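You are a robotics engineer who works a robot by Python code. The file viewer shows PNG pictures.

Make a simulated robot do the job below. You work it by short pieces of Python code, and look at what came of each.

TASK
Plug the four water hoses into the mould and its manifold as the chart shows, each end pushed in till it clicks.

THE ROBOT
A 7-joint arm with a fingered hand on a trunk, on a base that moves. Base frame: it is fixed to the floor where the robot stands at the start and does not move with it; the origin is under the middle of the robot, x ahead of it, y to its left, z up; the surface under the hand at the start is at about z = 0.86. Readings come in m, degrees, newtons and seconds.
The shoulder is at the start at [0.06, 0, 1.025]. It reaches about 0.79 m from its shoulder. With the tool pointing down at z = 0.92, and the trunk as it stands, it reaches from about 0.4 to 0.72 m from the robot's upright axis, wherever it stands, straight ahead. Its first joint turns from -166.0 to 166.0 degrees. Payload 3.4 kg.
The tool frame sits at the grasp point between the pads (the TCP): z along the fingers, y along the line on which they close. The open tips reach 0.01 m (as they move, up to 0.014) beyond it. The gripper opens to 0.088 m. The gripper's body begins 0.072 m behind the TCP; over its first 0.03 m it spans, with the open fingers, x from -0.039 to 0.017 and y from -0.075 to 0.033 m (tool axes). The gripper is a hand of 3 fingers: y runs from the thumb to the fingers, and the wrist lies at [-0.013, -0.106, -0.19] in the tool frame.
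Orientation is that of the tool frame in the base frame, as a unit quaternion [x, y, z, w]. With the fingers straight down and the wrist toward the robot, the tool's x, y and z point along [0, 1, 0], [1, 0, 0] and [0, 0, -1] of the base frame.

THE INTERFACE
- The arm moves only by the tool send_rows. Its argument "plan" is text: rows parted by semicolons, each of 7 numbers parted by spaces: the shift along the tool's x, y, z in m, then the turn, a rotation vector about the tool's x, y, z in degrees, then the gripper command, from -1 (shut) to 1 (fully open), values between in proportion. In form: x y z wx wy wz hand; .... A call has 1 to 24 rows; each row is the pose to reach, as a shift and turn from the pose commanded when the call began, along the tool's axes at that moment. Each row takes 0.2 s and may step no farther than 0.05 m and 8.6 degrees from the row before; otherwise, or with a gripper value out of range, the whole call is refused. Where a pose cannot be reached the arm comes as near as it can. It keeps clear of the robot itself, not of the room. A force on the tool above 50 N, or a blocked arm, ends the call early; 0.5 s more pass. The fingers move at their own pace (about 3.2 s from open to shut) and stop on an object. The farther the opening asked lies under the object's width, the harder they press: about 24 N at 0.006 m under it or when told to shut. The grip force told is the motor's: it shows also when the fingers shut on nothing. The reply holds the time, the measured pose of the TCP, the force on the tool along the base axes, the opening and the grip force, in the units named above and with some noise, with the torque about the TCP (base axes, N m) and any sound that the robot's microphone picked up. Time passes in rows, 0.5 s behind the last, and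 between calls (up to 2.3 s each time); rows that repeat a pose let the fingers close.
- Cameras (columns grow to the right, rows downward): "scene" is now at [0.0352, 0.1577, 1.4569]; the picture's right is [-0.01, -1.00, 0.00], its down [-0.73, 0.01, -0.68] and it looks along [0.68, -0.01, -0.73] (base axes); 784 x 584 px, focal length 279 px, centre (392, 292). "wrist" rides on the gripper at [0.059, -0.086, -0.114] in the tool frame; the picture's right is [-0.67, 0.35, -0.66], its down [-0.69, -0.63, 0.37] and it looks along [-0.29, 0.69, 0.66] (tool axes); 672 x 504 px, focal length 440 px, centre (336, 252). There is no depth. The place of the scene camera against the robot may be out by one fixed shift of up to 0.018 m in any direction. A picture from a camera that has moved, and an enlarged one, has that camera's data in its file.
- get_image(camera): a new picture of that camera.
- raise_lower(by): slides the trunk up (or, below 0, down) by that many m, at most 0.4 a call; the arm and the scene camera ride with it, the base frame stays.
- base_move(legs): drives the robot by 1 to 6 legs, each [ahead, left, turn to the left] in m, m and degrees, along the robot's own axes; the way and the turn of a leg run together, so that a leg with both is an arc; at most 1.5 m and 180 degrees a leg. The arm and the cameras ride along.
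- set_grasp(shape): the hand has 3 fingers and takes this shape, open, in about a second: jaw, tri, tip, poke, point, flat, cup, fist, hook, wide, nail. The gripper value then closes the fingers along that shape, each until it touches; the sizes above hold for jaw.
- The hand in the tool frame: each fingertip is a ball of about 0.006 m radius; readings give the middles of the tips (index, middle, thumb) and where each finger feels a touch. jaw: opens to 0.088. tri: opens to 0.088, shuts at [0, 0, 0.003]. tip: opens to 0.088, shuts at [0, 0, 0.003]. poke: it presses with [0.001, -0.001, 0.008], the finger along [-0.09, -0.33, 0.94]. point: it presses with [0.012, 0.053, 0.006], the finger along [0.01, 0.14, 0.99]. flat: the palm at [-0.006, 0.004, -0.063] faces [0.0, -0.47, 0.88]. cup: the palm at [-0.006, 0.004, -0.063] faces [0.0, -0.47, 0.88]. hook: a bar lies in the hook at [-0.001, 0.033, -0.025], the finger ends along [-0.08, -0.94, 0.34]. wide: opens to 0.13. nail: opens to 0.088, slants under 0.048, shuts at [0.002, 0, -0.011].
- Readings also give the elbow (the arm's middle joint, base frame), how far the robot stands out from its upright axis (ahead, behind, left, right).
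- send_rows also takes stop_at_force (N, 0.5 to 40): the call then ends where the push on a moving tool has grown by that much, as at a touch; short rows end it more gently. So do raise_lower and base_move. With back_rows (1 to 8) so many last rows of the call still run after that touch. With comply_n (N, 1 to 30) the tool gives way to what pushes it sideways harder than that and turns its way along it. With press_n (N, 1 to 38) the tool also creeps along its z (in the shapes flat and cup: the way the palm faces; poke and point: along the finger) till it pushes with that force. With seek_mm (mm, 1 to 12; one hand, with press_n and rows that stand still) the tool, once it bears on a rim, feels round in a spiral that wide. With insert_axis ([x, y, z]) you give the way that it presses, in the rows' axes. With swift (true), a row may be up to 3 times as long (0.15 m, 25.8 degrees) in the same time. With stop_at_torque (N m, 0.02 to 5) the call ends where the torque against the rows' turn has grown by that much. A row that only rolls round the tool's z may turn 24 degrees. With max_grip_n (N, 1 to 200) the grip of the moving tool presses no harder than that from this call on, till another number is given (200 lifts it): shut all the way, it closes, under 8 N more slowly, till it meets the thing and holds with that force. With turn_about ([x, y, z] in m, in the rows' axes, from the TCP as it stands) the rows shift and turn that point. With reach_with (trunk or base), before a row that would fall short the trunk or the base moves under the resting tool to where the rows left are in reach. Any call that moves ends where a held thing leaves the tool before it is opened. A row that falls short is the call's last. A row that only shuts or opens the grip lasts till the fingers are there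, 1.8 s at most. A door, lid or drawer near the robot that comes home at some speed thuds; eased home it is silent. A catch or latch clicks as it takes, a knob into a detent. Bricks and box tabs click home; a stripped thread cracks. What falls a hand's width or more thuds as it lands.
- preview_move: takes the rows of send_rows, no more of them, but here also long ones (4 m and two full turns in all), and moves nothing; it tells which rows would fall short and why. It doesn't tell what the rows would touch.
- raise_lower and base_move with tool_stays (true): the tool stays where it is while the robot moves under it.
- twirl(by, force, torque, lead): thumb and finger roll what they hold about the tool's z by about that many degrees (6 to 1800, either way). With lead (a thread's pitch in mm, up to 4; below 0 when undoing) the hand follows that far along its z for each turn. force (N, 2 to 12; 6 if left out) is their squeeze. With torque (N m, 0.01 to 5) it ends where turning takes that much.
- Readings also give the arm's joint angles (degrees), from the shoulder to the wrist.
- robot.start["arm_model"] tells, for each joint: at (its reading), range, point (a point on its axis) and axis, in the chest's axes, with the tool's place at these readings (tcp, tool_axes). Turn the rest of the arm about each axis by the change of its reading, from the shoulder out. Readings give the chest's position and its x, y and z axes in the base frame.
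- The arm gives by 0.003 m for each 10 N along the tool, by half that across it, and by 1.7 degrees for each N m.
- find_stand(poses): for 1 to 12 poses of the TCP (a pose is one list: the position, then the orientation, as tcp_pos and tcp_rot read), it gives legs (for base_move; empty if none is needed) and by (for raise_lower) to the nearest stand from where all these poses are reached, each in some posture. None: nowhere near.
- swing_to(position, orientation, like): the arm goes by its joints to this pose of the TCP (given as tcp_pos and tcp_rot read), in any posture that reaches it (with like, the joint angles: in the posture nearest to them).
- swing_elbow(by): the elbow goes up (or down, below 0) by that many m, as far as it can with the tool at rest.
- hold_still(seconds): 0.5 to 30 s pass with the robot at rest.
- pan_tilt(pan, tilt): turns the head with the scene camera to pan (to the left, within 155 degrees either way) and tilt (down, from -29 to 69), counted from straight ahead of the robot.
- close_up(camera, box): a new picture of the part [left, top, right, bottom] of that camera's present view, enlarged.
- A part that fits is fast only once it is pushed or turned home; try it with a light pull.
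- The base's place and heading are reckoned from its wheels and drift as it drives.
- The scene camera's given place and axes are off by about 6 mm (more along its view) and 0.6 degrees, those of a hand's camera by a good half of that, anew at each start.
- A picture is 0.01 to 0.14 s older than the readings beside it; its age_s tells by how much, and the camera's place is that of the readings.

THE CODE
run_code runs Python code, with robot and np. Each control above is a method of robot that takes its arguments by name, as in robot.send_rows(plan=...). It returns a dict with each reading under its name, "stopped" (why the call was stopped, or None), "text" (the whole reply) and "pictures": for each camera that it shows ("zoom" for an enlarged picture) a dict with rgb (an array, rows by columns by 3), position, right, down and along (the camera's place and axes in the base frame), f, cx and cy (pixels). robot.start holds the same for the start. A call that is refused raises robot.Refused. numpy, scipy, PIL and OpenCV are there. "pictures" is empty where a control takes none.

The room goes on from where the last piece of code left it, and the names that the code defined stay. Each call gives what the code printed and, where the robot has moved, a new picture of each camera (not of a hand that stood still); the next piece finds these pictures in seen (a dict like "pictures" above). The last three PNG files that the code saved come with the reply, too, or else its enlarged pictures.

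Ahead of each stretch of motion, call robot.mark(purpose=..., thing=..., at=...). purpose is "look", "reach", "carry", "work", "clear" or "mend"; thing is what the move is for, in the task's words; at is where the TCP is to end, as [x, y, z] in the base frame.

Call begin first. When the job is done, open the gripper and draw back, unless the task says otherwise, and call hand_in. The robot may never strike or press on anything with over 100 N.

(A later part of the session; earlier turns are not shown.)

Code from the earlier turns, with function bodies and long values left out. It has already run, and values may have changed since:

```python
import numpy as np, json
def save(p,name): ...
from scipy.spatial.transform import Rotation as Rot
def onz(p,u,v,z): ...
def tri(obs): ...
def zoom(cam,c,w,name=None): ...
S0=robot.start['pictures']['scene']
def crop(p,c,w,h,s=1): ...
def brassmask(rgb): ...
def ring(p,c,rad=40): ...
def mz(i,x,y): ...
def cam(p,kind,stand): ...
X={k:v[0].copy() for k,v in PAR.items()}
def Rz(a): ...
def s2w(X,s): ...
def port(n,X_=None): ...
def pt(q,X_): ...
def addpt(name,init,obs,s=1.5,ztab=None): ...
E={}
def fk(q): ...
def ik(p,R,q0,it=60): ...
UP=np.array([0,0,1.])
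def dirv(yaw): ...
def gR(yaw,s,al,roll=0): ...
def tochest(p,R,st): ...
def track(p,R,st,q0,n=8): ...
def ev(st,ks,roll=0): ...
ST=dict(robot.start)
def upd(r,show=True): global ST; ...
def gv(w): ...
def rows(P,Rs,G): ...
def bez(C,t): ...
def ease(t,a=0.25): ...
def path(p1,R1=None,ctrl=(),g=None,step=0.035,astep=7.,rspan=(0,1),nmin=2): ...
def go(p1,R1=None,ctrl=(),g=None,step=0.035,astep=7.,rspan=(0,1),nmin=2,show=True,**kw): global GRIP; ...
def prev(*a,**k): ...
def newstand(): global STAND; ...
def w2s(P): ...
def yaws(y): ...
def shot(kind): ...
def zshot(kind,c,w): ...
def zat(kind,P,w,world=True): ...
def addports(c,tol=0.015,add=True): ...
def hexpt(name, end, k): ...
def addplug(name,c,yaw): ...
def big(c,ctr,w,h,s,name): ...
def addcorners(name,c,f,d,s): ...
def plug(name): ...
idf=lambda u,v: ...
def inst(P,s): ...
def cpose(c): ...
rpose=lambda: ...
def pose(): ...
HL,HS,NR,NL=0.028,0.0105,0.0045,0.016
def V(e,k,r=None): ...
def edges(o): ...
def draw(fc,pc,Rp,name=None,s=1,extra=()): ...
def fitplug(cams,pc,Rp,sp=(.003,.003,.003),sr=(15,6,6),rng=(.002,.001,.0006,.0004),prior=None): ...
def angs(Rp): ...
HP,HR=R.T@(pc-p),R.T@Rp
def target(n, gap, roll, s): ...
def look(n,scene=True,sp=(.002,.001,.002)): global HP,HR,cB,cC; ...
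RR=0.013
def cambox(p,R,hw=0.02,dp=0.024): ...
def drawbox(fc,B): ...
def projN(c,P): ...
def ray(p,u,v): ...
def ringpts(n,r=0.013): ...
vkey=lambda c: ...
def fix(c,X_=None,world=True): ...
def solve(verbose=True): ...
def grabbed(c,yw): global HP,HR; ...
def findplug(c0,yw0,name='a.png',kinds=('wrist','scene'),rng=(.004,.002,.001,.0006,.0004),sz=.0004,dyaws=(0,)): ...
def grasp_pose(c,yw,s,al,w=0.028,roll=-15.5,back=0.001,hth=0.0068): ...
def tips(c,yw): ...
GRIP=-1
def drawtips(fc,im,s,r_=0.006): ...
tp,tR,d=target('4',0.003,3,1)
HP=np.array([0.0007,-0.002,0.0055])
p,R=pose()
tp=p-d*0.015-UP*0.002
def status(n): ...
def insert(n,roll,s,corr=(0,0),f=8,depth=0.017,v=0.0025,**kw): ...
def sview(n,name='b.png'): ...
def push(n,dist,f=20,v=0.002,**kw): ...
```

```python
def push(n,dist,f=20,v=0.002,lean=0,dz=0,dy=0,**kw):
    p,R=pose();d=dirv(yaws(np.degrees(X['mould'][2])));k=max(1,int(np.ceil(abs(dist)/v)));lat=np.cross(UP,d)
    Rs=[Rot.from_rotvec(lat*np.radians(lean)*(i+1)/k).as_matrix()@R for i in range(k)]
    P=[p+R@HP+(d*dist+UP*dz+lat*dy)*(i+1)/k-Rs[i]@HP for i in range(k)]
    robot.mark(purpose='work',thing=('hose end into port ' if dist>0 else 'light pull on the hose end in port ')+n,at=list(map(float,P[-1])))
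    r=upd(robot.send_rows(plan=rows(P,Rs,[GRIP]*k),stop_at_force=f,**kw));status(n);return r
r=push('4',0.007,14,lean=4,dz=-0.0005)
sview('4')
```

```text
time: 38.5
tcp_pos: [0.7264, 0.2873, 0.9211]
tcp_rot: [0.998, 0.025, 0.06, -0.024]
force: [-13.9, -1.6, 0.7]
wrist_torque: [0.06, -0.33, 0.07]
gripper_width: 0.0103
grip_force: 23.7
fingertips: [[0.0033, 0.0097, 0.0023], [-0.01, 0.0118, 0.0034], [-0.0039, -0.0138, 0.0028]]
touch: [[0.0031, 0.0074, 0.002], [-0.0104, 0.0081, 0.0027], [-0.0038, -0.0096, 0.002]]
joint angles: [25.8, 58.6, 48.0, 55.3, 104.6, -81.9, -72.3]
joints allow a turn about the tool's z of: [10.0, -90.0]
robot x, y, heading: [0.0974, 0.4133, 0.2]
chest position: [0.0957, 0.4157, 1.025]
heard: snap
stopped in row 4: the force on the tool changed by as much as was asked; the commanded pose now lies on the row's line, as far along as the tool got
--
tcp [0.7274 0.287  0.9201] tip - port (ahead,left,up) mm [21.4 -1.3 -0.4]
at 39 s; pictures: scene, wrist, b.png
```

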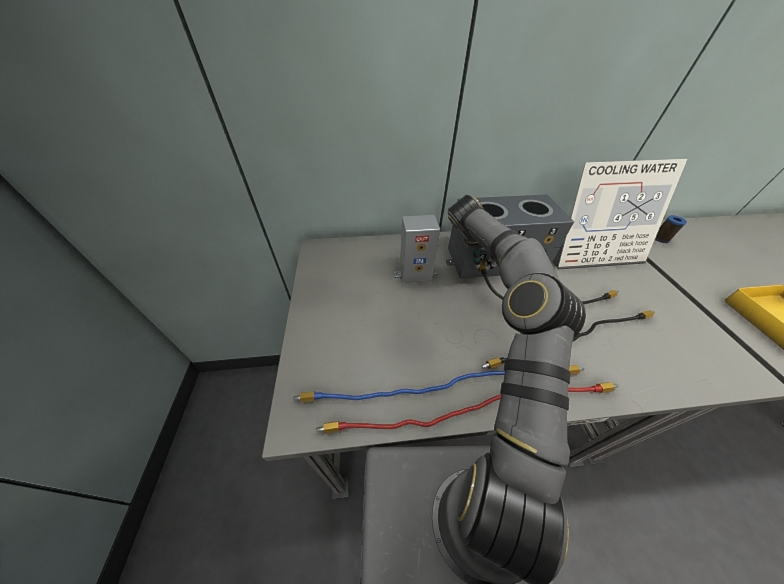

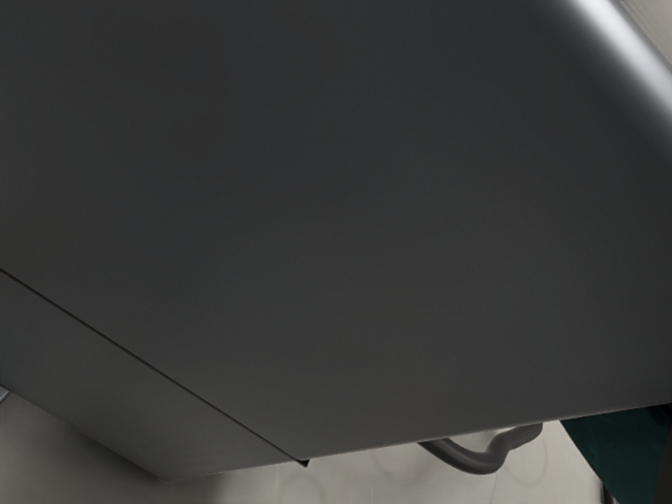

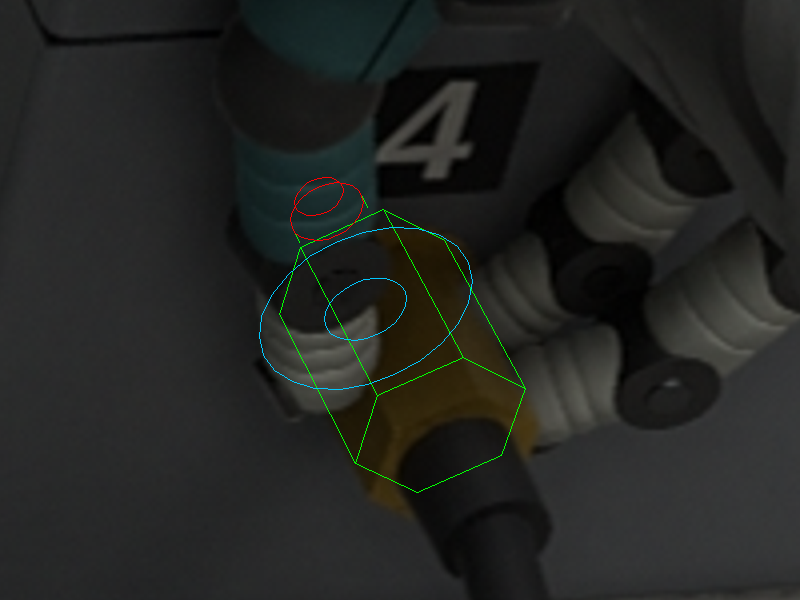

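```python
def push(n,dist,f=20,v=0.002,lean=0,dz=0,dy=0,**kw):
    p,R=pose();d=dirv(yaws(np.degrees(X['mould'][2])));k=max(1,int(np.ceil(abs(dist)/v)));lat=np.cross(UP,d)
    Rs=[Rot.from_rotvec(-lat*np.radians(lean)*(i+1)/k).as_matrix()@R for i in range(k)]
    P=[p+R@HP+(d*dist+UP*dz+lat*dy)*(i+1)/k-Rs[i]@HP for i in range(k)]
    robot.mark(purpose='work',thing=('hose end into port ' if dist>0 else 'light pull on the hose end in port ')+n,at=list(map(float,P[-1])))
    r=upd(robot.send_rows(plan=rows(P,Rs,[GRIP]*k),stop_at_force=f,**kw));status(n);return r
r=push('4',-0.012,19,v=0.003,lean=3)
sview('4')
```

```text
time: 40.1
tcp_pos: [0.72, 0.2877, 0.9211]
tcp_rot: [0.996, 0.027, 0.08, -0.026]
force: [14.1, -0.1, 0.7]
wrist_torque: [-0.01, -0.06, 0.01]
gripper_width: 0.0104
grip_force: 24.0
fingertips: [[0.0036, 0.0103, 0.0035], [-0.0094, 0.0117, 0.0032], [0.0002, -0.0138, 0.0025]]
touch: [[0.0042, 0.008, 0.0032], [-0.0109, 0.0081, 0.0036], [0.0003, -0.0098, 0.0023]]
joint angles: [29.8, 54.6, 48.9, 64.2, 104.7, -78.2, -67.3]
joints allow a turn about the tool's z of: [20.0, -90.0]
the trunk leant on something, up to 10 N
robot x, y, heading: [0.0973, 0.4132, 0.2]
chest position: [0.099, 0.4138, 1.0244]
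--
tcp [0.7205 0.2872 0.9195] tip - port (ahead,left,up) mm [14.8 -0.3  0.3]
at 40 s; pictures: scene, wrist, b.png
```

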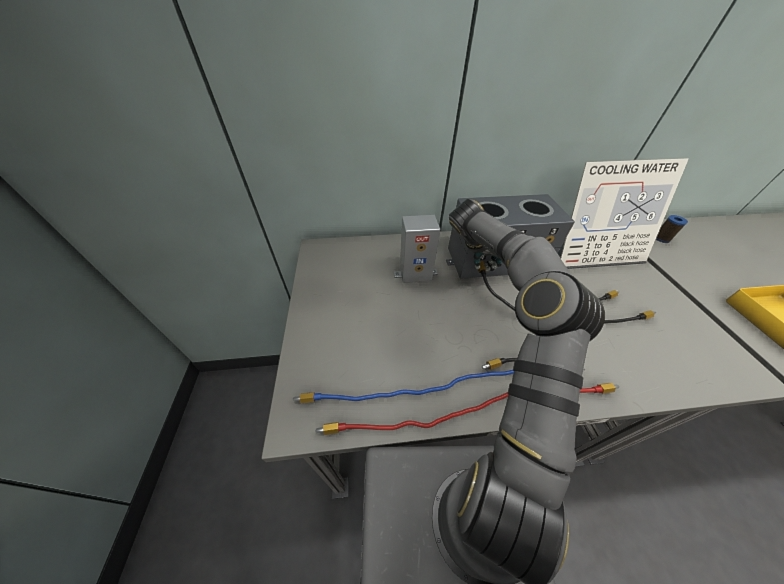

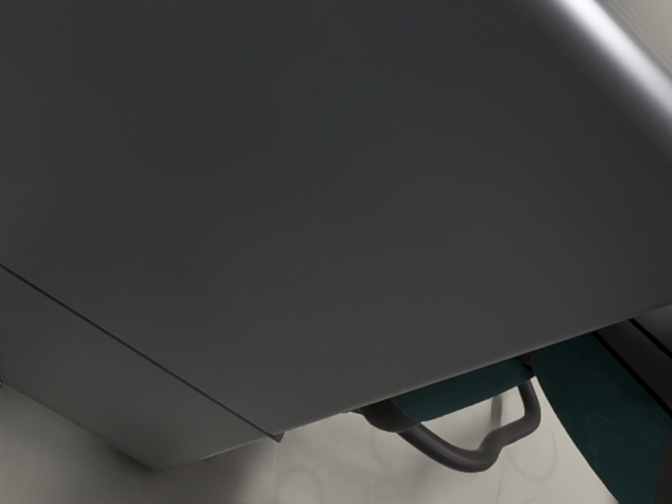

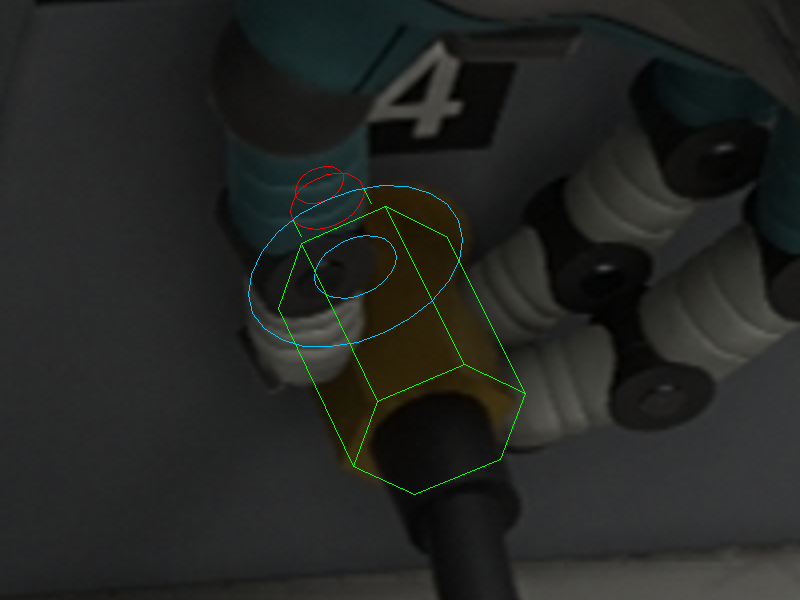

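```python
def release(n,back=0.05,up=0.055,w=0.030,side=0.):
    global GRIP
    p,R=pose();d=dirv(yaws(np.degrees(X['mould'][2])));e=p-d*back+UP*up+np.cross(UP,d)*side
    robot.mark(purpose='clear',thing='hose end in port '+n,at=list(map(float,e)))
    T=[ease((i+1)/4) for i in range(4)]
    P=[p]*4+[bez([p,p-d*0.008+UP*up*0.6,e],t) for t in T];GRIP=gv(w)
    return upd(robot.send_rows(plan=rows(P,[R]*len(P),[GRIP]*len(P))))
r=release('4')
robot.mark(purpose='reach',thing='left end of the near black hose',at=[0.446,0.312,0.875])
r=upd(robot.base_move(legs=[[-0.022,-0.016,0]]))
newstand()
c1=zshot('scene',(455,245),150);addports(c1);save(c1,'b.png')
cA=shot('wrist');addports(cA)
r=solve()
c,yw,ro=findplug(*E['k2L'],kinds=('scene',))
AL=17
tg,Rg=grasp_pose(c,yw,1,AL);p,R=pose();hov=tg+UP*0.025
prev(hov,Rg,ctrl=[hov+UP*0.08],astep=8)
```

```text
time: 44.5
tcp_pos: [0.6659, 0.283, 0.9751]
tcp_rot: [0.996, 0.028, 0.077, -0.025]
force: [-1.1, -0.2, -0.2]
wrist_torque: [0.01, -0.02, 0.0]
gripper_width: 0.0299
grip_force: 0.0
fingertips: [[0.0039, 0.021, 0.0042], [-0.0091, 0.0212, 0.0043], [-0.0007, -0.0224, 0.0027]]
joint angles: [40.6, 40.2, 54.4, 79.7, 111.3, -78.5, -67.3]
joints allow a turn about the tool's z of: [50.0, -90.0]
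the trunk leant on something, up to 7 N
robot x, y, heading: [0.0972, 0.4132, 0.2]
chest position: [0.0982, 0.4143, 1.025]
--
time: 45.4
tcp_pos: [0.6434, 0.2672, 0.9746]
tcp_rot: [0.996, 0.027, 0.076, -0.025]
force: [0.8, 0.5, -0.9]
wrist_torque: [-0.01, 0.04, -0.01]
gripper_width: 0.0299
grip_force: 0.0
fingertips: [[0.0039, 0.021, 0.0042], [-0.0091, 0.0212, 0.0043], [-0.0007, -0.0224, 0.0027]]
joint angles: [40.6, 40.3, 54.4, 79.6, 111.3, -78.6, -67.4]
robot x, y, heading: [0.0723, 0.3973, 0.0]
chest position: [0.0759, 0.3984, 1.0247]
--
  scene IN off mm [ 1.  -0.1] size [0.978 0.982]
  scene OUT off mm [ 1.  -0.1] size [0.989 0.979]
  wrist 1 off mm [1.3 0.2] size [0.992 0.988]
wt [-0.0023 -0.0032 -0.0048] +- [0.0005 0.0005 0.001 ]
wr [ 0.0034  0.0014 -0.0028] +- [0.0023 0.002  0.0028]
st [ 0.0106  0.0072 -0.0031] +- [0.0022 0.002  0.0018]
sr [-0.0004  0.0101 -0.0049] +- [0.0025 0.0025 0.0028]
mould [0.7451 0.2029 0.1027 0.9143 0.0751 0.09  ] +- [0.0013 0.0009 0.0042 0.0007 0.0002 0.0002]
man [0.     0.2701] +- [0.0006 0.0006]
table [0.859] +- [0.0004]
stand1 [-0.0009 -0.0017  0.0043] +- [0.0016 0.0016 0.0021]
hex [0.028  0.0106] +- [0.0002 0.0001]
k1L [0.6297 0.3439 1.6778] +- [0.0017 0.001  0.0084]
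wk [0.0001 0.0001] +- [0.001 0.001]
sk [-0.0001 -0.    ] +- [0.001 0.001]
stand2 [-0.  0.  0.] +- [0.008 0.008 0.015]
stand3 [-0.0008 -0.0016  0.0055] +- [0.0016 0.0046 0.007 ]
rms 0.35 max 1.49 74 93
scene [0.4415 0.3138 0.8684] yaw,pitch,roll [106.73  -0.07  62.63] 146 204
18 rows: would fall short: row 12, 15, 16, 17, 18 (row 12: joint 4 at its end (1 is at the shoulder); short by 0.014 m and 8.0 degrees; another posture of the arm reaches the last pose; with reach_with the robot looks for a place from which the rows are in reach)
fingertips at the last pose, as now bent (base frame): [[0.459, 0.323, 0.901], [0.464, 0.311, 0.899], [0.421, 0.307, 0.891]]
at 45 s; pictures: scene, wrist, b.png, a.png
```

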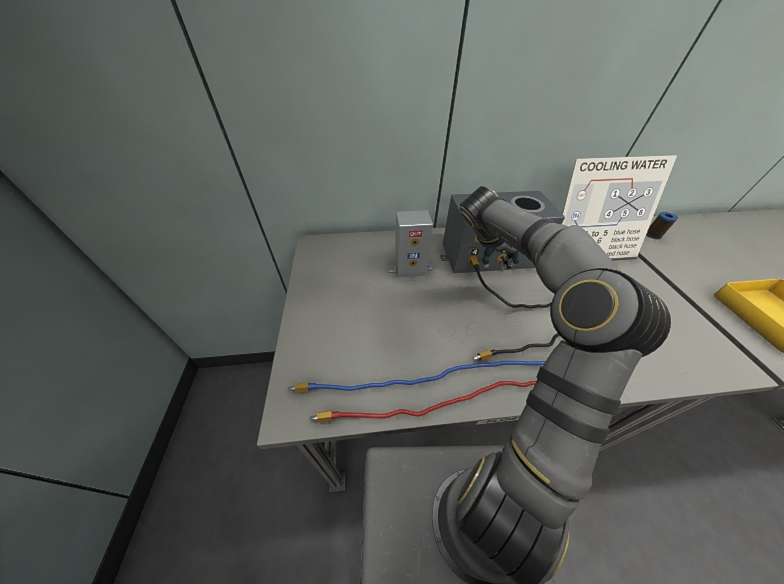

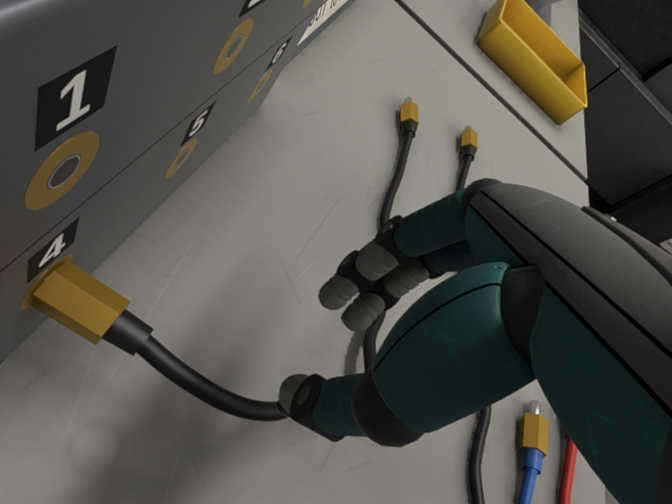

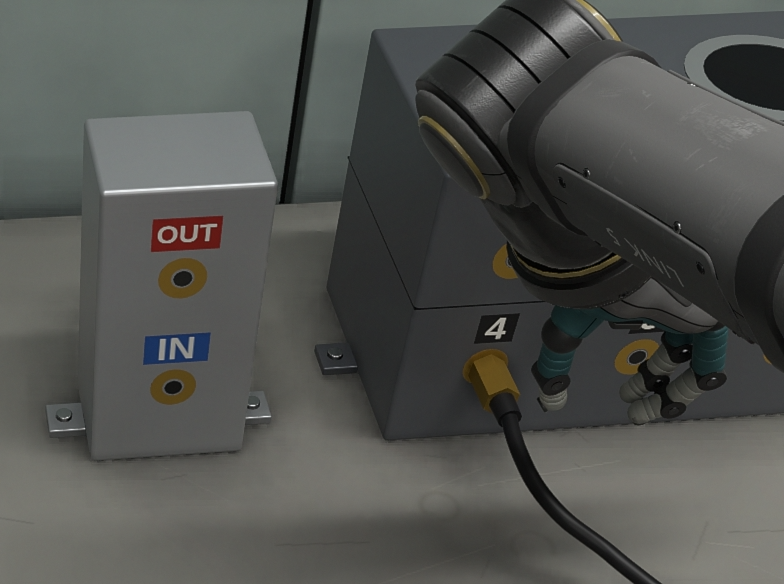

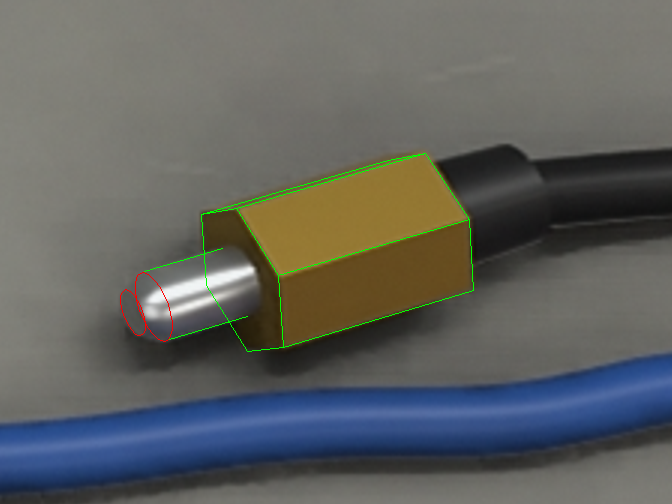

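```python
def stnow():
    b=ST['chest position'];a=ST['chest axes'][0];return (b[0],b[1],np.degrees(np.arctan2(a[1],a[0])),b[2])
def sols(p,R,st=None,n=30):
    st=stnow() if st is None else st;pc,Rc=tochest(p,R,st);rs=np.random.RandomState(0);out=[]
    w=pc+Rc@np.array([-0.013,-0.106,-0.19]);print('wrist',w,'d',np.linalg.norm(w-[0.06,0,0]).round(3))
    for i in range(n):
        q0=np.array([rs.uniform(-60,60),30,rs.uniform(-60,60),90,rs.uniform(-160,160),rs.uniform(-90,90),rs.uniform(-160,160)])
        q,e,J=ik(pc,Rc,q0,100)
        if e<1e-3 and q[1]>-20 and abs(q[2])<90: out.append(np.r_[q.round(),J[3][0][2].round(2)])
    for o in sorted(out,key=lambda o:(o[5]>0,o[2]))[::2]: print(o)
sols(tg,Rg)
print(track(hov,Rg,stnow(),np.array(ST['joint angles']),16)[:2])
prev(hov,Rg,ctrl=[p+np.array([-0.03,0.02,0.02]),hov+np.array([0.08,0,0.08])],rspan=(0,0.85),astep=8.3)
prev(hov,Rg,ctrl=[p+np.array([-0.03,0.0,0.06]),hov+np.array([0.06,-0.03,0.14])],rspan=(0,0.9),astep=8.3)
fc=fix(zat('scene',c,130,False),world=False);u=projN(fc,c)
for a,b in [(280,420),(378,418),(480,414)]:
    print(Rz(np.radians(yw)).T@(onz(fc,u[0]+(a-336)/3,u[1]+(b-252)/3,0.863)-c)*1000)
```

```text
wrist [ 0.241  -0.1944 -0.0082] d 0.266
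[  1.    17.   -47.   140.   -94.   -65.    54.     0.24]
[  7.    15.   -40.   140.   -95.   -63.    54.     0.24]
[  61.     12.     14.    140.   -102.    -53.     56.      0.25]
[125.    62.    83.   140.   164.   -22.   128.     0.12]
[  13.     14.    -35.    140.     84.     62.   -126.      0.25]
[  18.     13.    -30.    140.     83.     61.   -126.      0.25]
[  28.     12.    -19.    140.     82.     58.   -126.      0.25]
[  49.     12.      2.    140.     79.     55.   -125.      0.25]
[  98.     19.     52.    140.     69.     43.   -120.      0.24]
(array([ 123.4322,  118.    ,   99.8968,  139.6895,   96.9667,  -66.5477, -172.    ]), np.float64(0.04128772298559741))
20 rows: would fall short: row 16, 17, 18, 19, 20 (row 16: joint 2, 7 at its end (1 is at the shoulder); short by 0.017 m and 2.0 degrees; another posture of the arm reaches the last pose; with reach_with the robot looks for a place from which the rows are in reach)
fingertips at the last pose, as now bent (base frame): [[0.459, 0.323, 0.901], [0.464, 0.311, 0.899], [0.421, 0.307, 0.891]]
19 rows: would fall short: row 15, 16, 17, 18, 19 (row 15: joint 7 at its end (1 is at the shoulder); short by 0.005 m and 1.0 degrees; another posture of the arm reaches the last pose; with reach_with the robot looks for a place from which the rows are in reach)
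fingertips at the last pose, as now bent (base frame): [[0.459, 0.323, 0.901], [0.464, 0.311, 0.899], [0.421, 0.307, 0.891]]
[16.652  17.2476 -5.4321]
[ 4.3394 20.7404 -5.4321]
[-8.6363 24.1391 -5.4321]
at 45 s; pictures: scene, wrist, 186_zoom.png
```

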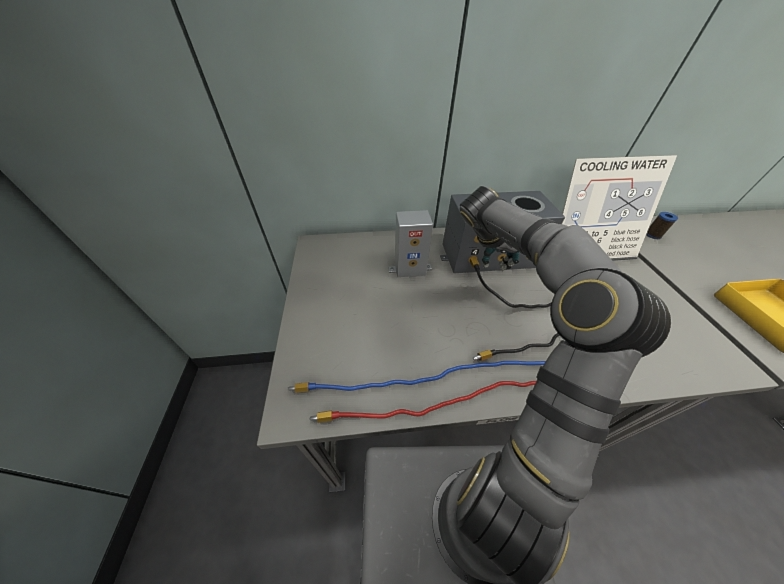

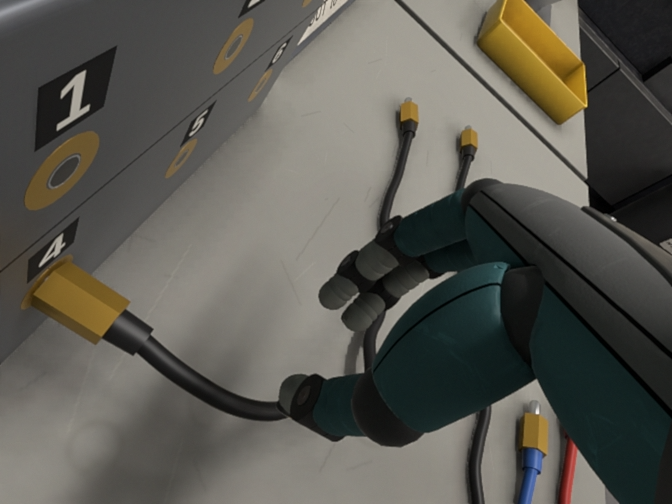

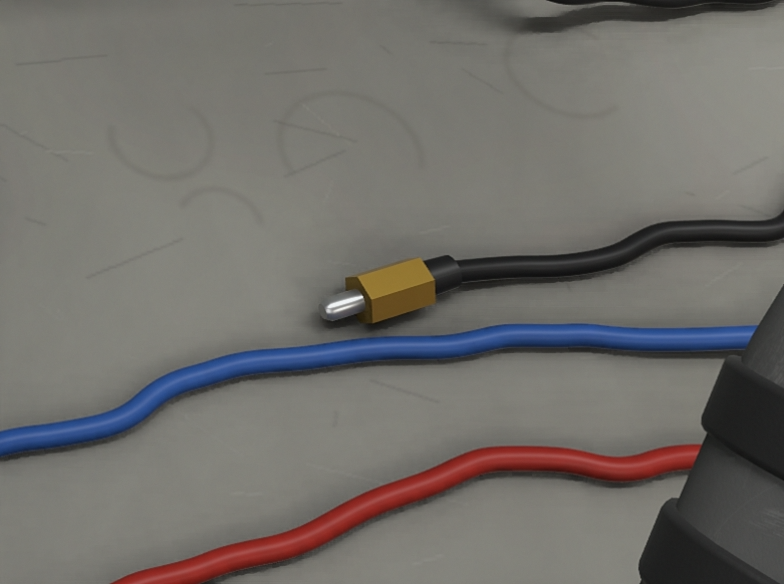

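```python
def fromchest(p,R,st):
    B=Rz(np.radians(st[2]));return B@p+np.array([st[0],st[1],st[3]]),B@R
def jpath(p1,R1,like,lift=np.zeros(7),g=None,step=0.04,astep=8.,verbose=True):
    st=stnow();q0=np.array(ST['joint angles']);q1,e,_=ik(*tochest(p1,R1,st),like,200);assert e<2e-3,e
    p,R=pose();pa,Ra=fromchest(*fk(q0)[:2],st);pb,Rb=fromchest(*fk(q1)[:2],st)
    ra=Rot.from_matrix(R@Ra.T).as_rotvec();rb=Rot.from_matrix(R1@Rb.T).as_rotvec()
    def at(t):
        q=bez([q0,(q0+q1)/2+2*np.array(lift),q1],t);a,B=fromchest(*fk(q)[:2],st)
        return a+(p-pa)*(1-t)+(p1-pb)*t,Rot.from_rotvec(ra*(1-t)+rb*t).as_matrix()@B
    if verbose: print('q1',q1.round())
    return timed(at,g,step,astep,verbose)
def timed(at,g=None,step=0.04,astep=8.,verbose=True):
    ts=np.linspace(0,1,101);A=[at(t) for t in ts]
    cost=np.r_[0,np.cumsum([max(np.linalg.norm(b[0]-a[0])/step,np.degrees(Rot.from_matrix(b[1]@a[1].T).magnitude())/astep) for a,b in zip(A[:-1],A[1:])])]
    n=int(np.ceil(cost[-1]+2));a=2/n if n>4 else .4
    A=[at(np.interp(ease((i+1)/n,a)*cost[-1],cost,ts)) for i in range(n)]
    if verbose: print(n,'rows');print(np.array([a[0] for a in A]).round(3)[1::2].tolist())
    return rows([a[0] for a in A],[a[1] for a in A],[GRIP if g is None else g]*n)
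lat=np.cross(UP,dirv(yw))
tg,Rg=grasp_pose(c,yw,1,AL,w=0.027);hov=tg+UP*0.022+lat*0.004
for lift in ([0]*7,[0,-5,0,5,0,0,0]):
    pl=jpath(hov,Rg,[60,12,14,138,80,53,-124],lift,gv(0.027));print(robot.preview_move(plan=pl)['text'])
```

```text
q1 [  61.    7.   13.  140.   75.   55. -119.]
17 rows
[[0.654, 0.255, 0.97], [0.664, 0.236, 0.959], [0.661, 0.223, 0.946], [0.644, 0.218, 0.929], [0.611, 0.223, 0.91], [0.561, 0.239, 0.893], [0.499, 0.27, 0.886], [0.445, 0.306, 0.893]]
every row is in reach
fingertips at the last pose, as now bent (base frame): [[0.456, 0.322, 0.898], [0.46, 0.31, 0.896], [0.417, 0.306, 0.887]]
q1 [  61.    7.   13.  140.   75.   55. -119.]
17 rows
[[0.65, 0.259, 0.973], [0.655, 0.243, 0.967], [0.648, 0.232, 0.955], [0.628, 0.227, 0.936], [0.594, 0.231, 0.914], [0.546, 0.247, 0.895], [0.491, 0.275, 0.886], [0.444, 0.307, 0.893]]
every row is in reach
fingertips at the last pose, as now bent (base frame): [[0.456, 0.322, 0.898], [0.46, 0.31, 0.896], [0.417, 0.306, 0.887]]
at 45 s; pictures: scene, wrist
```

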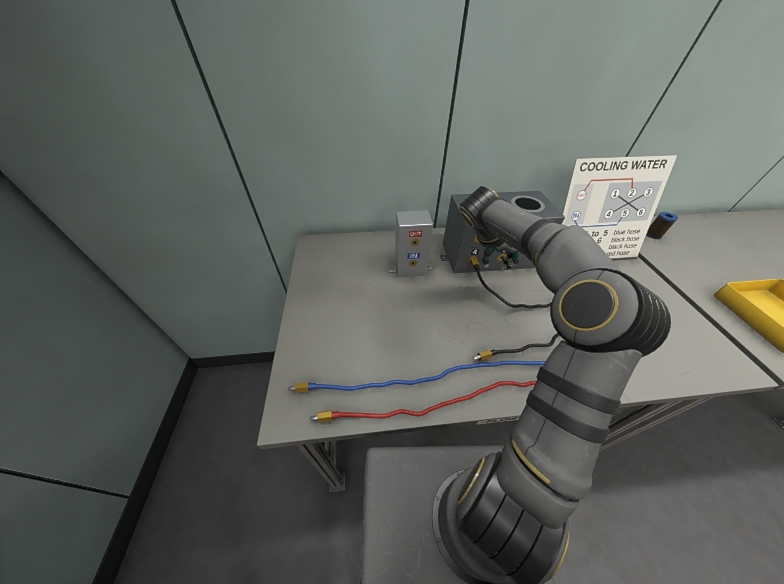

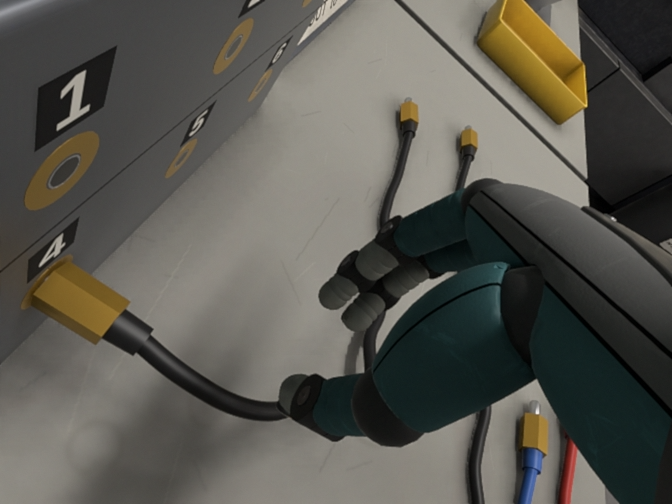

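```python
pl=jpath(hov,Rg,[60,12,14,138,80,53,-124],[-3,-12,0,8,0,0,0],gv(0.027));t=robot.preview_move(plan=pl)['text'];print(t)
def run(pl,**kw):
    global GRIP
    r=robot.send_rows(plan=pl,**kw);GRIP=float(pl.split()[-1]);return upd(r)
def minz(pl):
    p,R=pose();return min((p+R@np.array(list(map(float,a.split()[:3]))))[2] for a in pl.split(';'))
print(minz(pl))
if t.startswith('every') and minz(pl)>hov[2]-0.001:
    robot.mark(purpose='reach',thing='left end of the near black hose',at=list(map(float,tg)))
    r=run(pl)
    c,yw,ro=findplug(c,yw,sz=.001);tips(c,yw)
```

```text
q1 [  61.    7.   13.  140.   75.   55. -119.]
17 rows
[[0.65, 0.266, 0.981], [0.655, 0.262, 0.989], [0.65, 0.257, 0.987], [0.633, 0.254, 0.973], [0.6, 0.254, 0.948], [0.551, 0.262, 0.919], [0.493, 0.283, 0.897], [0.444, 0.308, 0.894]]
every row is in reach
fingertips at the last pose, as now bent (base frame): [[0.456, 0.322, 0.898], [0.46, 0.31, 0.896], [0.417, 0.306, 0.887]]
0.893622095464007
at 45 s; pictures: scene, wrist
```

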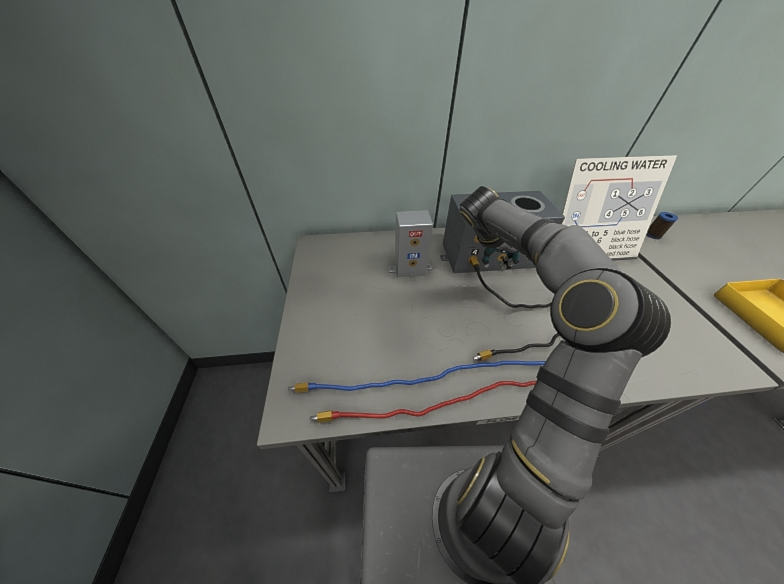

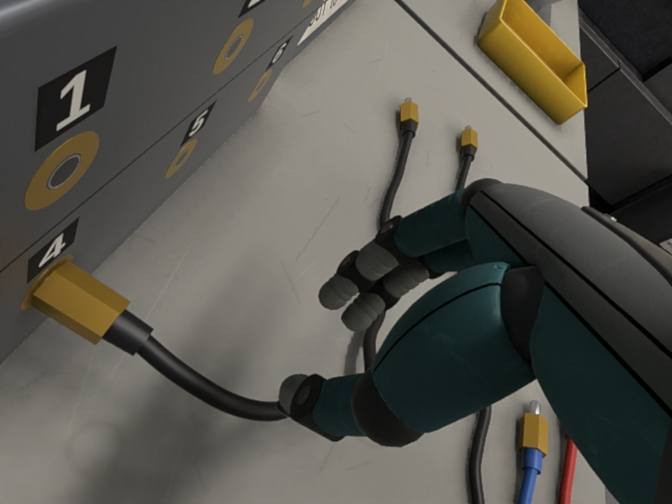

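```python
def jpath(p1,R1,like,lift=np.zeros(7),g=None,step=0.04,astep=8.,b0=np.zeros(3),b1=np.zeros(3),verbose=True):
    st=stnow();q0=np.array(ST['joint angles']);q1,e,_=ik(*tochest(p1,R1,st),like,200);assert e<2e-3,e
    p,R=pose();pa,Ra=fromchest(*fk(q0)[:2],st);pb,Rb=fromchest(*fk(q1)[:2],st)
    ra=Rot.from_matrix(R@Ra.T).as_rotvec();rb=Rot.from_matrix(R1@Rb.T).as_rotvec()
    def at(t):
        q=bez([q0,(q0+q1)/2+2*np.array(lift),q1],t);a,B=fromchest(*fk(q)[:2],st)
        a=a+12.2*(np.array(b0)*t*(1-t)**4+np.array(b1)*t**4*(1-t))
        return a+(p-pa)*(1-t)+(p1-pb)*t,Rot.from_rotvec(ra*(1-t)+rb*t).as_matrix()@B
    if verbose: print('q1',q1.round())
    return timed(at,g,step,astep,verbose)
hov=tg+UP*0.024
pl=jpath(hov,Rg,[60,12,14,138,80,53,-124],[-3,-9,0,8,0,0,0],gv(0.027),b1=UP*0.025);t=robot.preview_move(plan=pl)['text'];print(t)
if t.startswith('every') and minz(pl)>hov[2]-0.001:
    robot.mark(purpose='reach',thing='left end of the near black hose',at=list(map(float,tg)))
    r=run(pl)
    c,yw,ro=findplug(c,yw,sz=.001);tips(c,yw)
```

```text
q1 [  60.    7.   13.  140.   75.   55. -118.]
17 rows
[[0.649, 0.266, 0.977], [0.654, 0.263, 0.977], [0.65, 0.26, 0.97], [0.632, 0.258, 0.957], [0.6, 0.259, 0.941], [0.552, 0.268, 0.927], [0.496, 0.288, 0.916], [0.448, 0.31, 0.901]]
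would fall short: row 16, 17 (row 16: joint 7 at its end (1 is at the shoulder); short by 0.02 m and 5.0 degrees; another posture of the arm reaches the last pose; with reach_with the robot looks for a place from which the rows are in reach)
fingertips at the last pose, as now bent (base frame): [[0.459, 0.323, 0.9], [0.464, 0.311, 0.898], [0.421, 0.307, 0.889]]
at 45 s; pictures: scene, wrist
```

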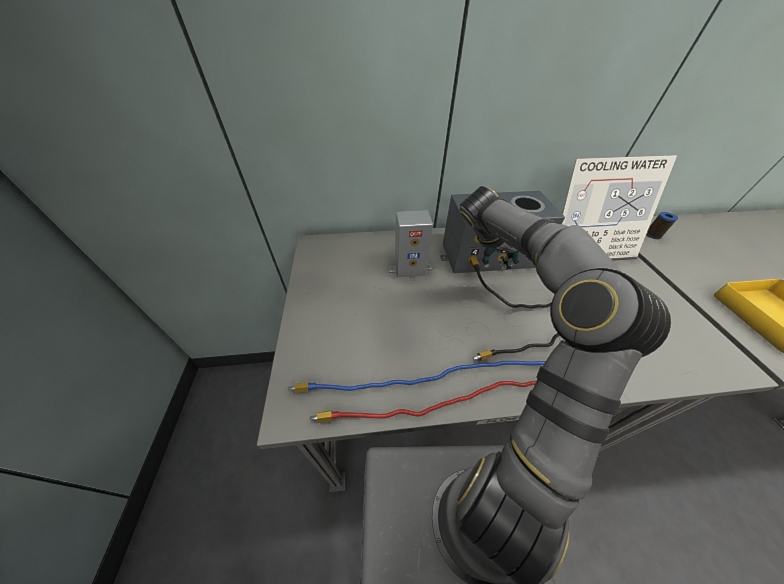

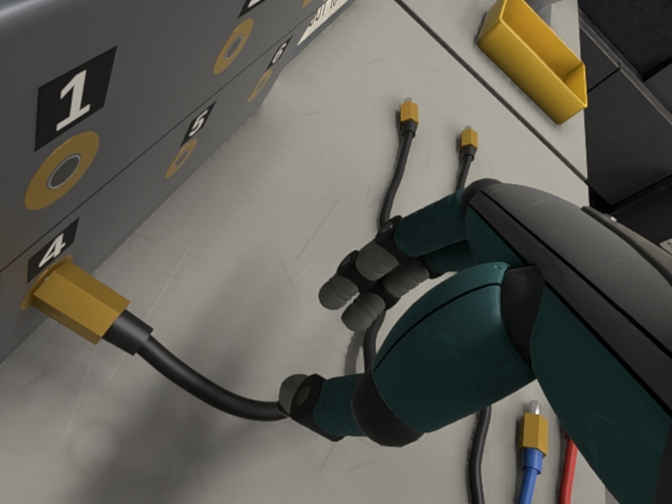

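```python
def jpath(p1,R1,like,lift=np.zeros(7),g=None,step=0.04,astep=8.,b0=np.zeros(3),b1=np.zeros(3),rb_=np.zeros(3),verbose=True):
    st=stnow();q0=np.array(ST['joint angles']);q1,e,_=ik(*tochest(p1,R1,st),like,200);assert e<2e-3,e
    p,R=pose();pa,Ra=fromchest(*fk(q0)[:2],st);pb,Rb=fromchest(*fk(q1)[:2],st)
    ra=Rot.from_matrix(R@Ra.T).as_rotvec();rb=Rot.from_matrix(R1@Rb.T).as_rotvec()
    def at(t):
        q=bez([q0,(q0+q1)/2+2*np.array(lift),q1],t);a,B=fromchest(*fk(q)[:2],st)
        a=a+12.2*(np.array(b0)*t*(1-t)**4+np.array(b1)*t**4*(1-t))
        return a+(p-pa)*(1-t)+(p1-pb)*t,Rot.from_rotvec(ra*(1-t)+rb*t+np.radians(rb_)*4*t*(1-t)).as_matrix()@B
    if verbose: print('q1',q1.round())
    return timed(at,g,step,astep,verbose)
for like in ([60,12,14,138,80,53,-124],[35,12,-12,138,80,53,-124]):
  for b in (3,0,-3,-6,-9,-12,-16):
    pl=jpath(hov,Rg,like,[-3,-11,0,8,0,0,0],gv(0.027),b1=UP*0.02,rb_=[0,b,0],verbose=False);print(like[0],b,robot.preview_move(plan=pl)['text'].splitlines()[0][:150])
```

```text
60 3 would fall short: row 16, 17 (row 16: joint 2, 7 at its end (1 is at the shoulder); short by 0.018 m and 5.0 degrees; another posture of the arm reach
60 0 would fall short: row 16, 17 (row 16: joint 2, 7 at its end (1 is at the shoulder); short by 0.02 m and 5.0 degrees; another posture of the arm reache
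60 -3 every row is in reach
60 -6 every row is in reach
60 -9 every row is in reach
60 -12 every row is in reach
60 -16 every row is in reach
35 3 would fall short: row 16, 17 (row 16: joint 7 at its end (1 is at the shoulder); short by 0.02 m and 5.0 degrees; another posture of the arm reaches t
35 0 would fall short: row 16, 17 (row 16: joint 2, 7 at its end (1 is at the shoulder); short by 0.019 m and 5.0 degrees; another posture of the arm reach
35 -3 every row is in reach
35 -6 every row is in reach
35 -9 every row is in reach
35 -12 every row is in reach
35 -16 every row is in reach
at 45 s; pictures: scene, wrist
```

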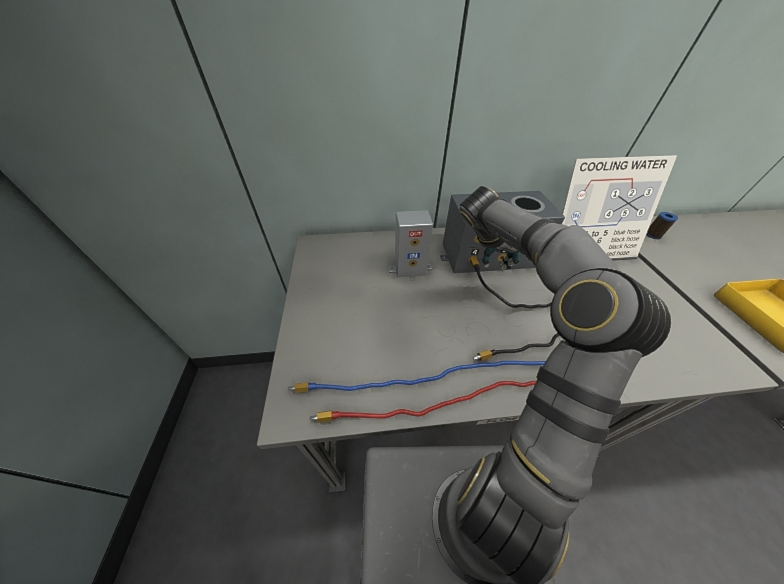

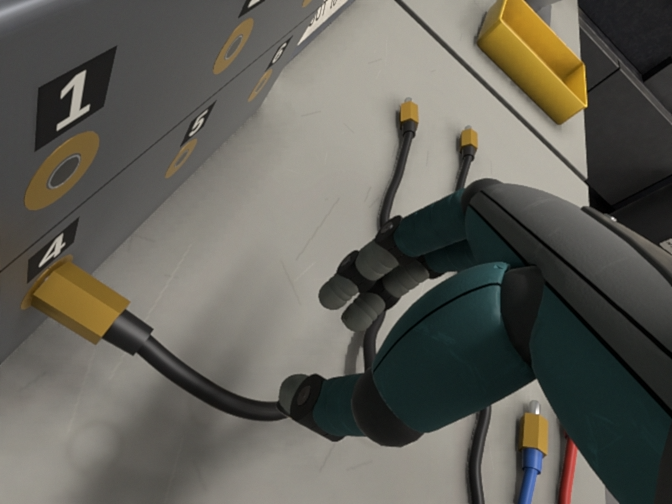

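```python
pl=jpath(hov,Rg,[50,12,3,138,80,53,-124],[-3,-11,0,8,0,0,0],gv(0.027),b1=UP*0.02,rb_=[0,-6,0]);t=robot.preview_move(plan=pl)['text'];print(t)
if t.startswith('every') and minz(pl)>hov[2]-0.001:
    robot.mark(purpose='reach',thing='left end of the near black hose',at=list(map(float,tg)))
    r=run(pl)
    c,yw,ro=findplug(c,yw,sz=.001);tips(c,yw);print(hov,pose()[0])
```

```text
q1 [  50.    7.    3.  140.   76.   56. -119.]
17 rows
[[0.65, 0.267, 0.978], [0.655, 0.265, 0.982], [0.652, 0.262, 0.978], [0.635, 0.258, 0.967], [0.603, 0.258, 0.95], [0.555, 0.266, 0.932], [0.499, 0.286, 0.917], [0.448, 0.309, 0.901]]
every row is in reach
fingertips at the last pose, as now bent (base frame): [[0.459, 0.323, 0.9], [0.464, 0.311, 0.898], [0.421, 0.307, 0.889]]
time: 50.0
tcp_pos: [0.4405, 0.3116, 0.8975]
tcp_rot: [0.569, 0.798, 0.196, -0.035]
force: [-0.4, -0.3, 1.2]
wrist_torque: [0.0, 0.02, 0.02]
gripper_width: 0.0276
grip_force: 0.0
fingertips: [[0.0054, 0.0192, 0.003], [-0.009, 0.0193, 0.0031], [-0.0003, -0.0201, 0.0031]]
joint angles: [126.5, 48.1, 85.6, 139.5, 14.9, 25.0, -74.4]
joints allow a turn about the tool's z of: [20.0, -180.0]
robot x, y, heading: [0.0723, 0.3974, 0.0]
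chest position: [0.0745, 0.3984, 1.024]
--
wrist [0.442  0.3149 0.8693] yaw,pitch,roll [105.15  -2.87   0.12] 109 142
scene [0.4414 0.3139 0.8686] yaw,pitch,roll [106.68  -0.3    2.87] 138 191
tips rel. plug mm [array([  4.5, -18.7,  31.8]), array([ -9.2, -20.4,  27.7]), array([-2. , 18.4, 19.3])]
[0.4411 0.3126 0.8973] [0.4427 0.3129 0.8971]
at 50 s; pictures: scene, wrist, a.png
```

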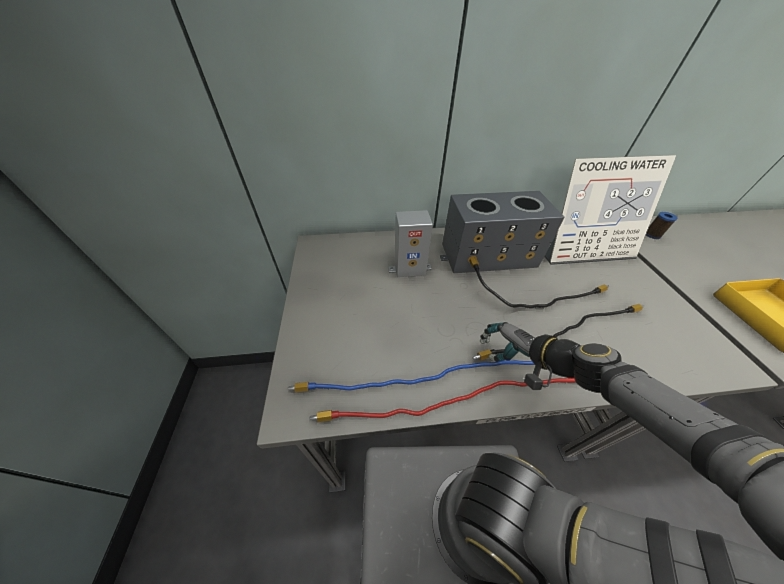

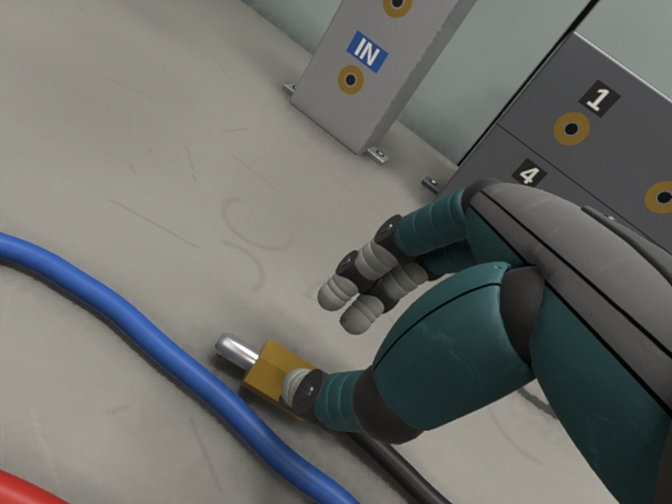

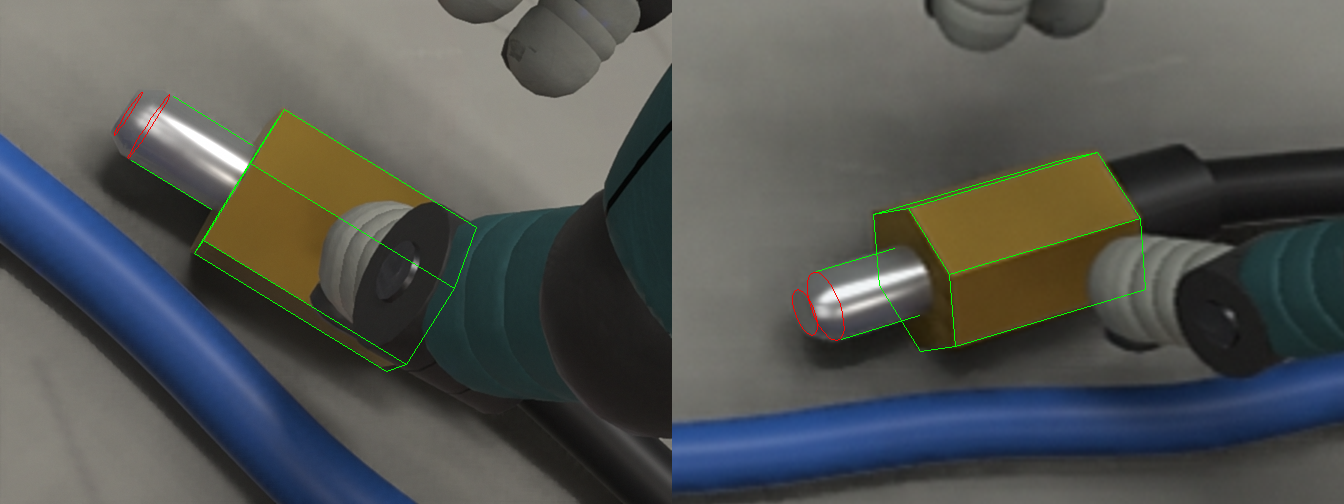

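```python
addports(shot('wrist'));addports(zshot('scene',(475,245),170));r=solve(False)
yw=106.3;lat=np.cross(UP,dirv(yw))
tg,Rg=grasp_pose(c,yw,1,AL,w=0.027,back=0.001,hth=0.0074)
# thumb lateral at tg is about 19 mm
P=[tg+UP*0.018-lat*0.001,tg+UP*0.012-lat*0.002,tg+UP*0.007-lat*0.004,tg+UP*0.0035-lat*0.0065,tg+UP*0.001-lat*0.009,tg-lat*0.011]
robot.mark(purpose='reach',thing='left end of the near black hose',at=list(map(float,P[-1])))
r=run(rows(P,[Rg]*6,[GRIP]*6),stop_at_force=2.5);print(P[-1],pose()[0])
c,yw,ro=findplug(c-lat*0.008,yw,sz=.001,dyaws=(0,-10));tips(c,yw)
```

```text
wrist 1 off mm [-1.4 -1.2] size [0.995 0.992]
  wrist IN off mm [-1.1 -0.8] size [0.954 0.958]
  scene 1 off mm [-0.2 -0. ] size [1.016 0.996]
  scene 2 off mm [-0.2 -0.1] size [1.014 0.988]
  scene 3 off mm [-0.2 -0. ] size [1.018 0.994]
  scene 5 off mm [-0.1 -0. ] size [1.022 0.992]
  scene 6 off mm [-0.1 -0. ] size [1.015 0.992]
  scene IN off mm [-0.1  0. ] size [0.976 0.975]
  scene OUT off mm [-0.1 -0. ] size [0.983 0.974]
rms 0.34 max 1.58 74 102
time: 51.9
tcp_pos: [0.4461, 0.3144, 0.8781]
tcp_rot: [0.573, 0.796, 0.193, -0.038]
force: [-0.1, -0.1, 1.9]
wrist_torque: [0.03, 0.03, -0.02]
gripper_width: 0.0275
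grip_force: 0.0
fingertips: [[0.0054, 0.0192, 0.003], [-0.009, 0.0193, 0.0031], [-0.0003, -0.0201, 0.0031]]
joint angles: [121.8, 50.0, 80.5, 139.3, 13.8, 21.3, -75.5]
joints allow a turn about the tool's z of: [20.0, -180.0]
robot x, y, heading: [0.0723, 0.3974, 0.0]
chest position: [0.0744, 0.3984, 1.024]
stopped in row 6: the force on the tool changed by as much as was asked; the commanded pose now lies on the row's line, as far along as the tool got
--
[0.4521 0.3168 0.8739] [0.4458 0.315  0.8766]
wrist [0.4434 0.3155 0.8688] yaw,pitch,roll [103.17  -2.39   0.01] 94 140
scene [0.4442 0.3155 0.8687] yaw,pitch,roll [104.77  -0.09   2.09] 145 203
tips rel. plug mm [array([  6.1, -20.8,  11.7]), array([ -7.6, -22.8,   7.5]), array([-1.4, 16.3, -0.4])]
at 52 s; pictures: scene, wrist, a.png
```

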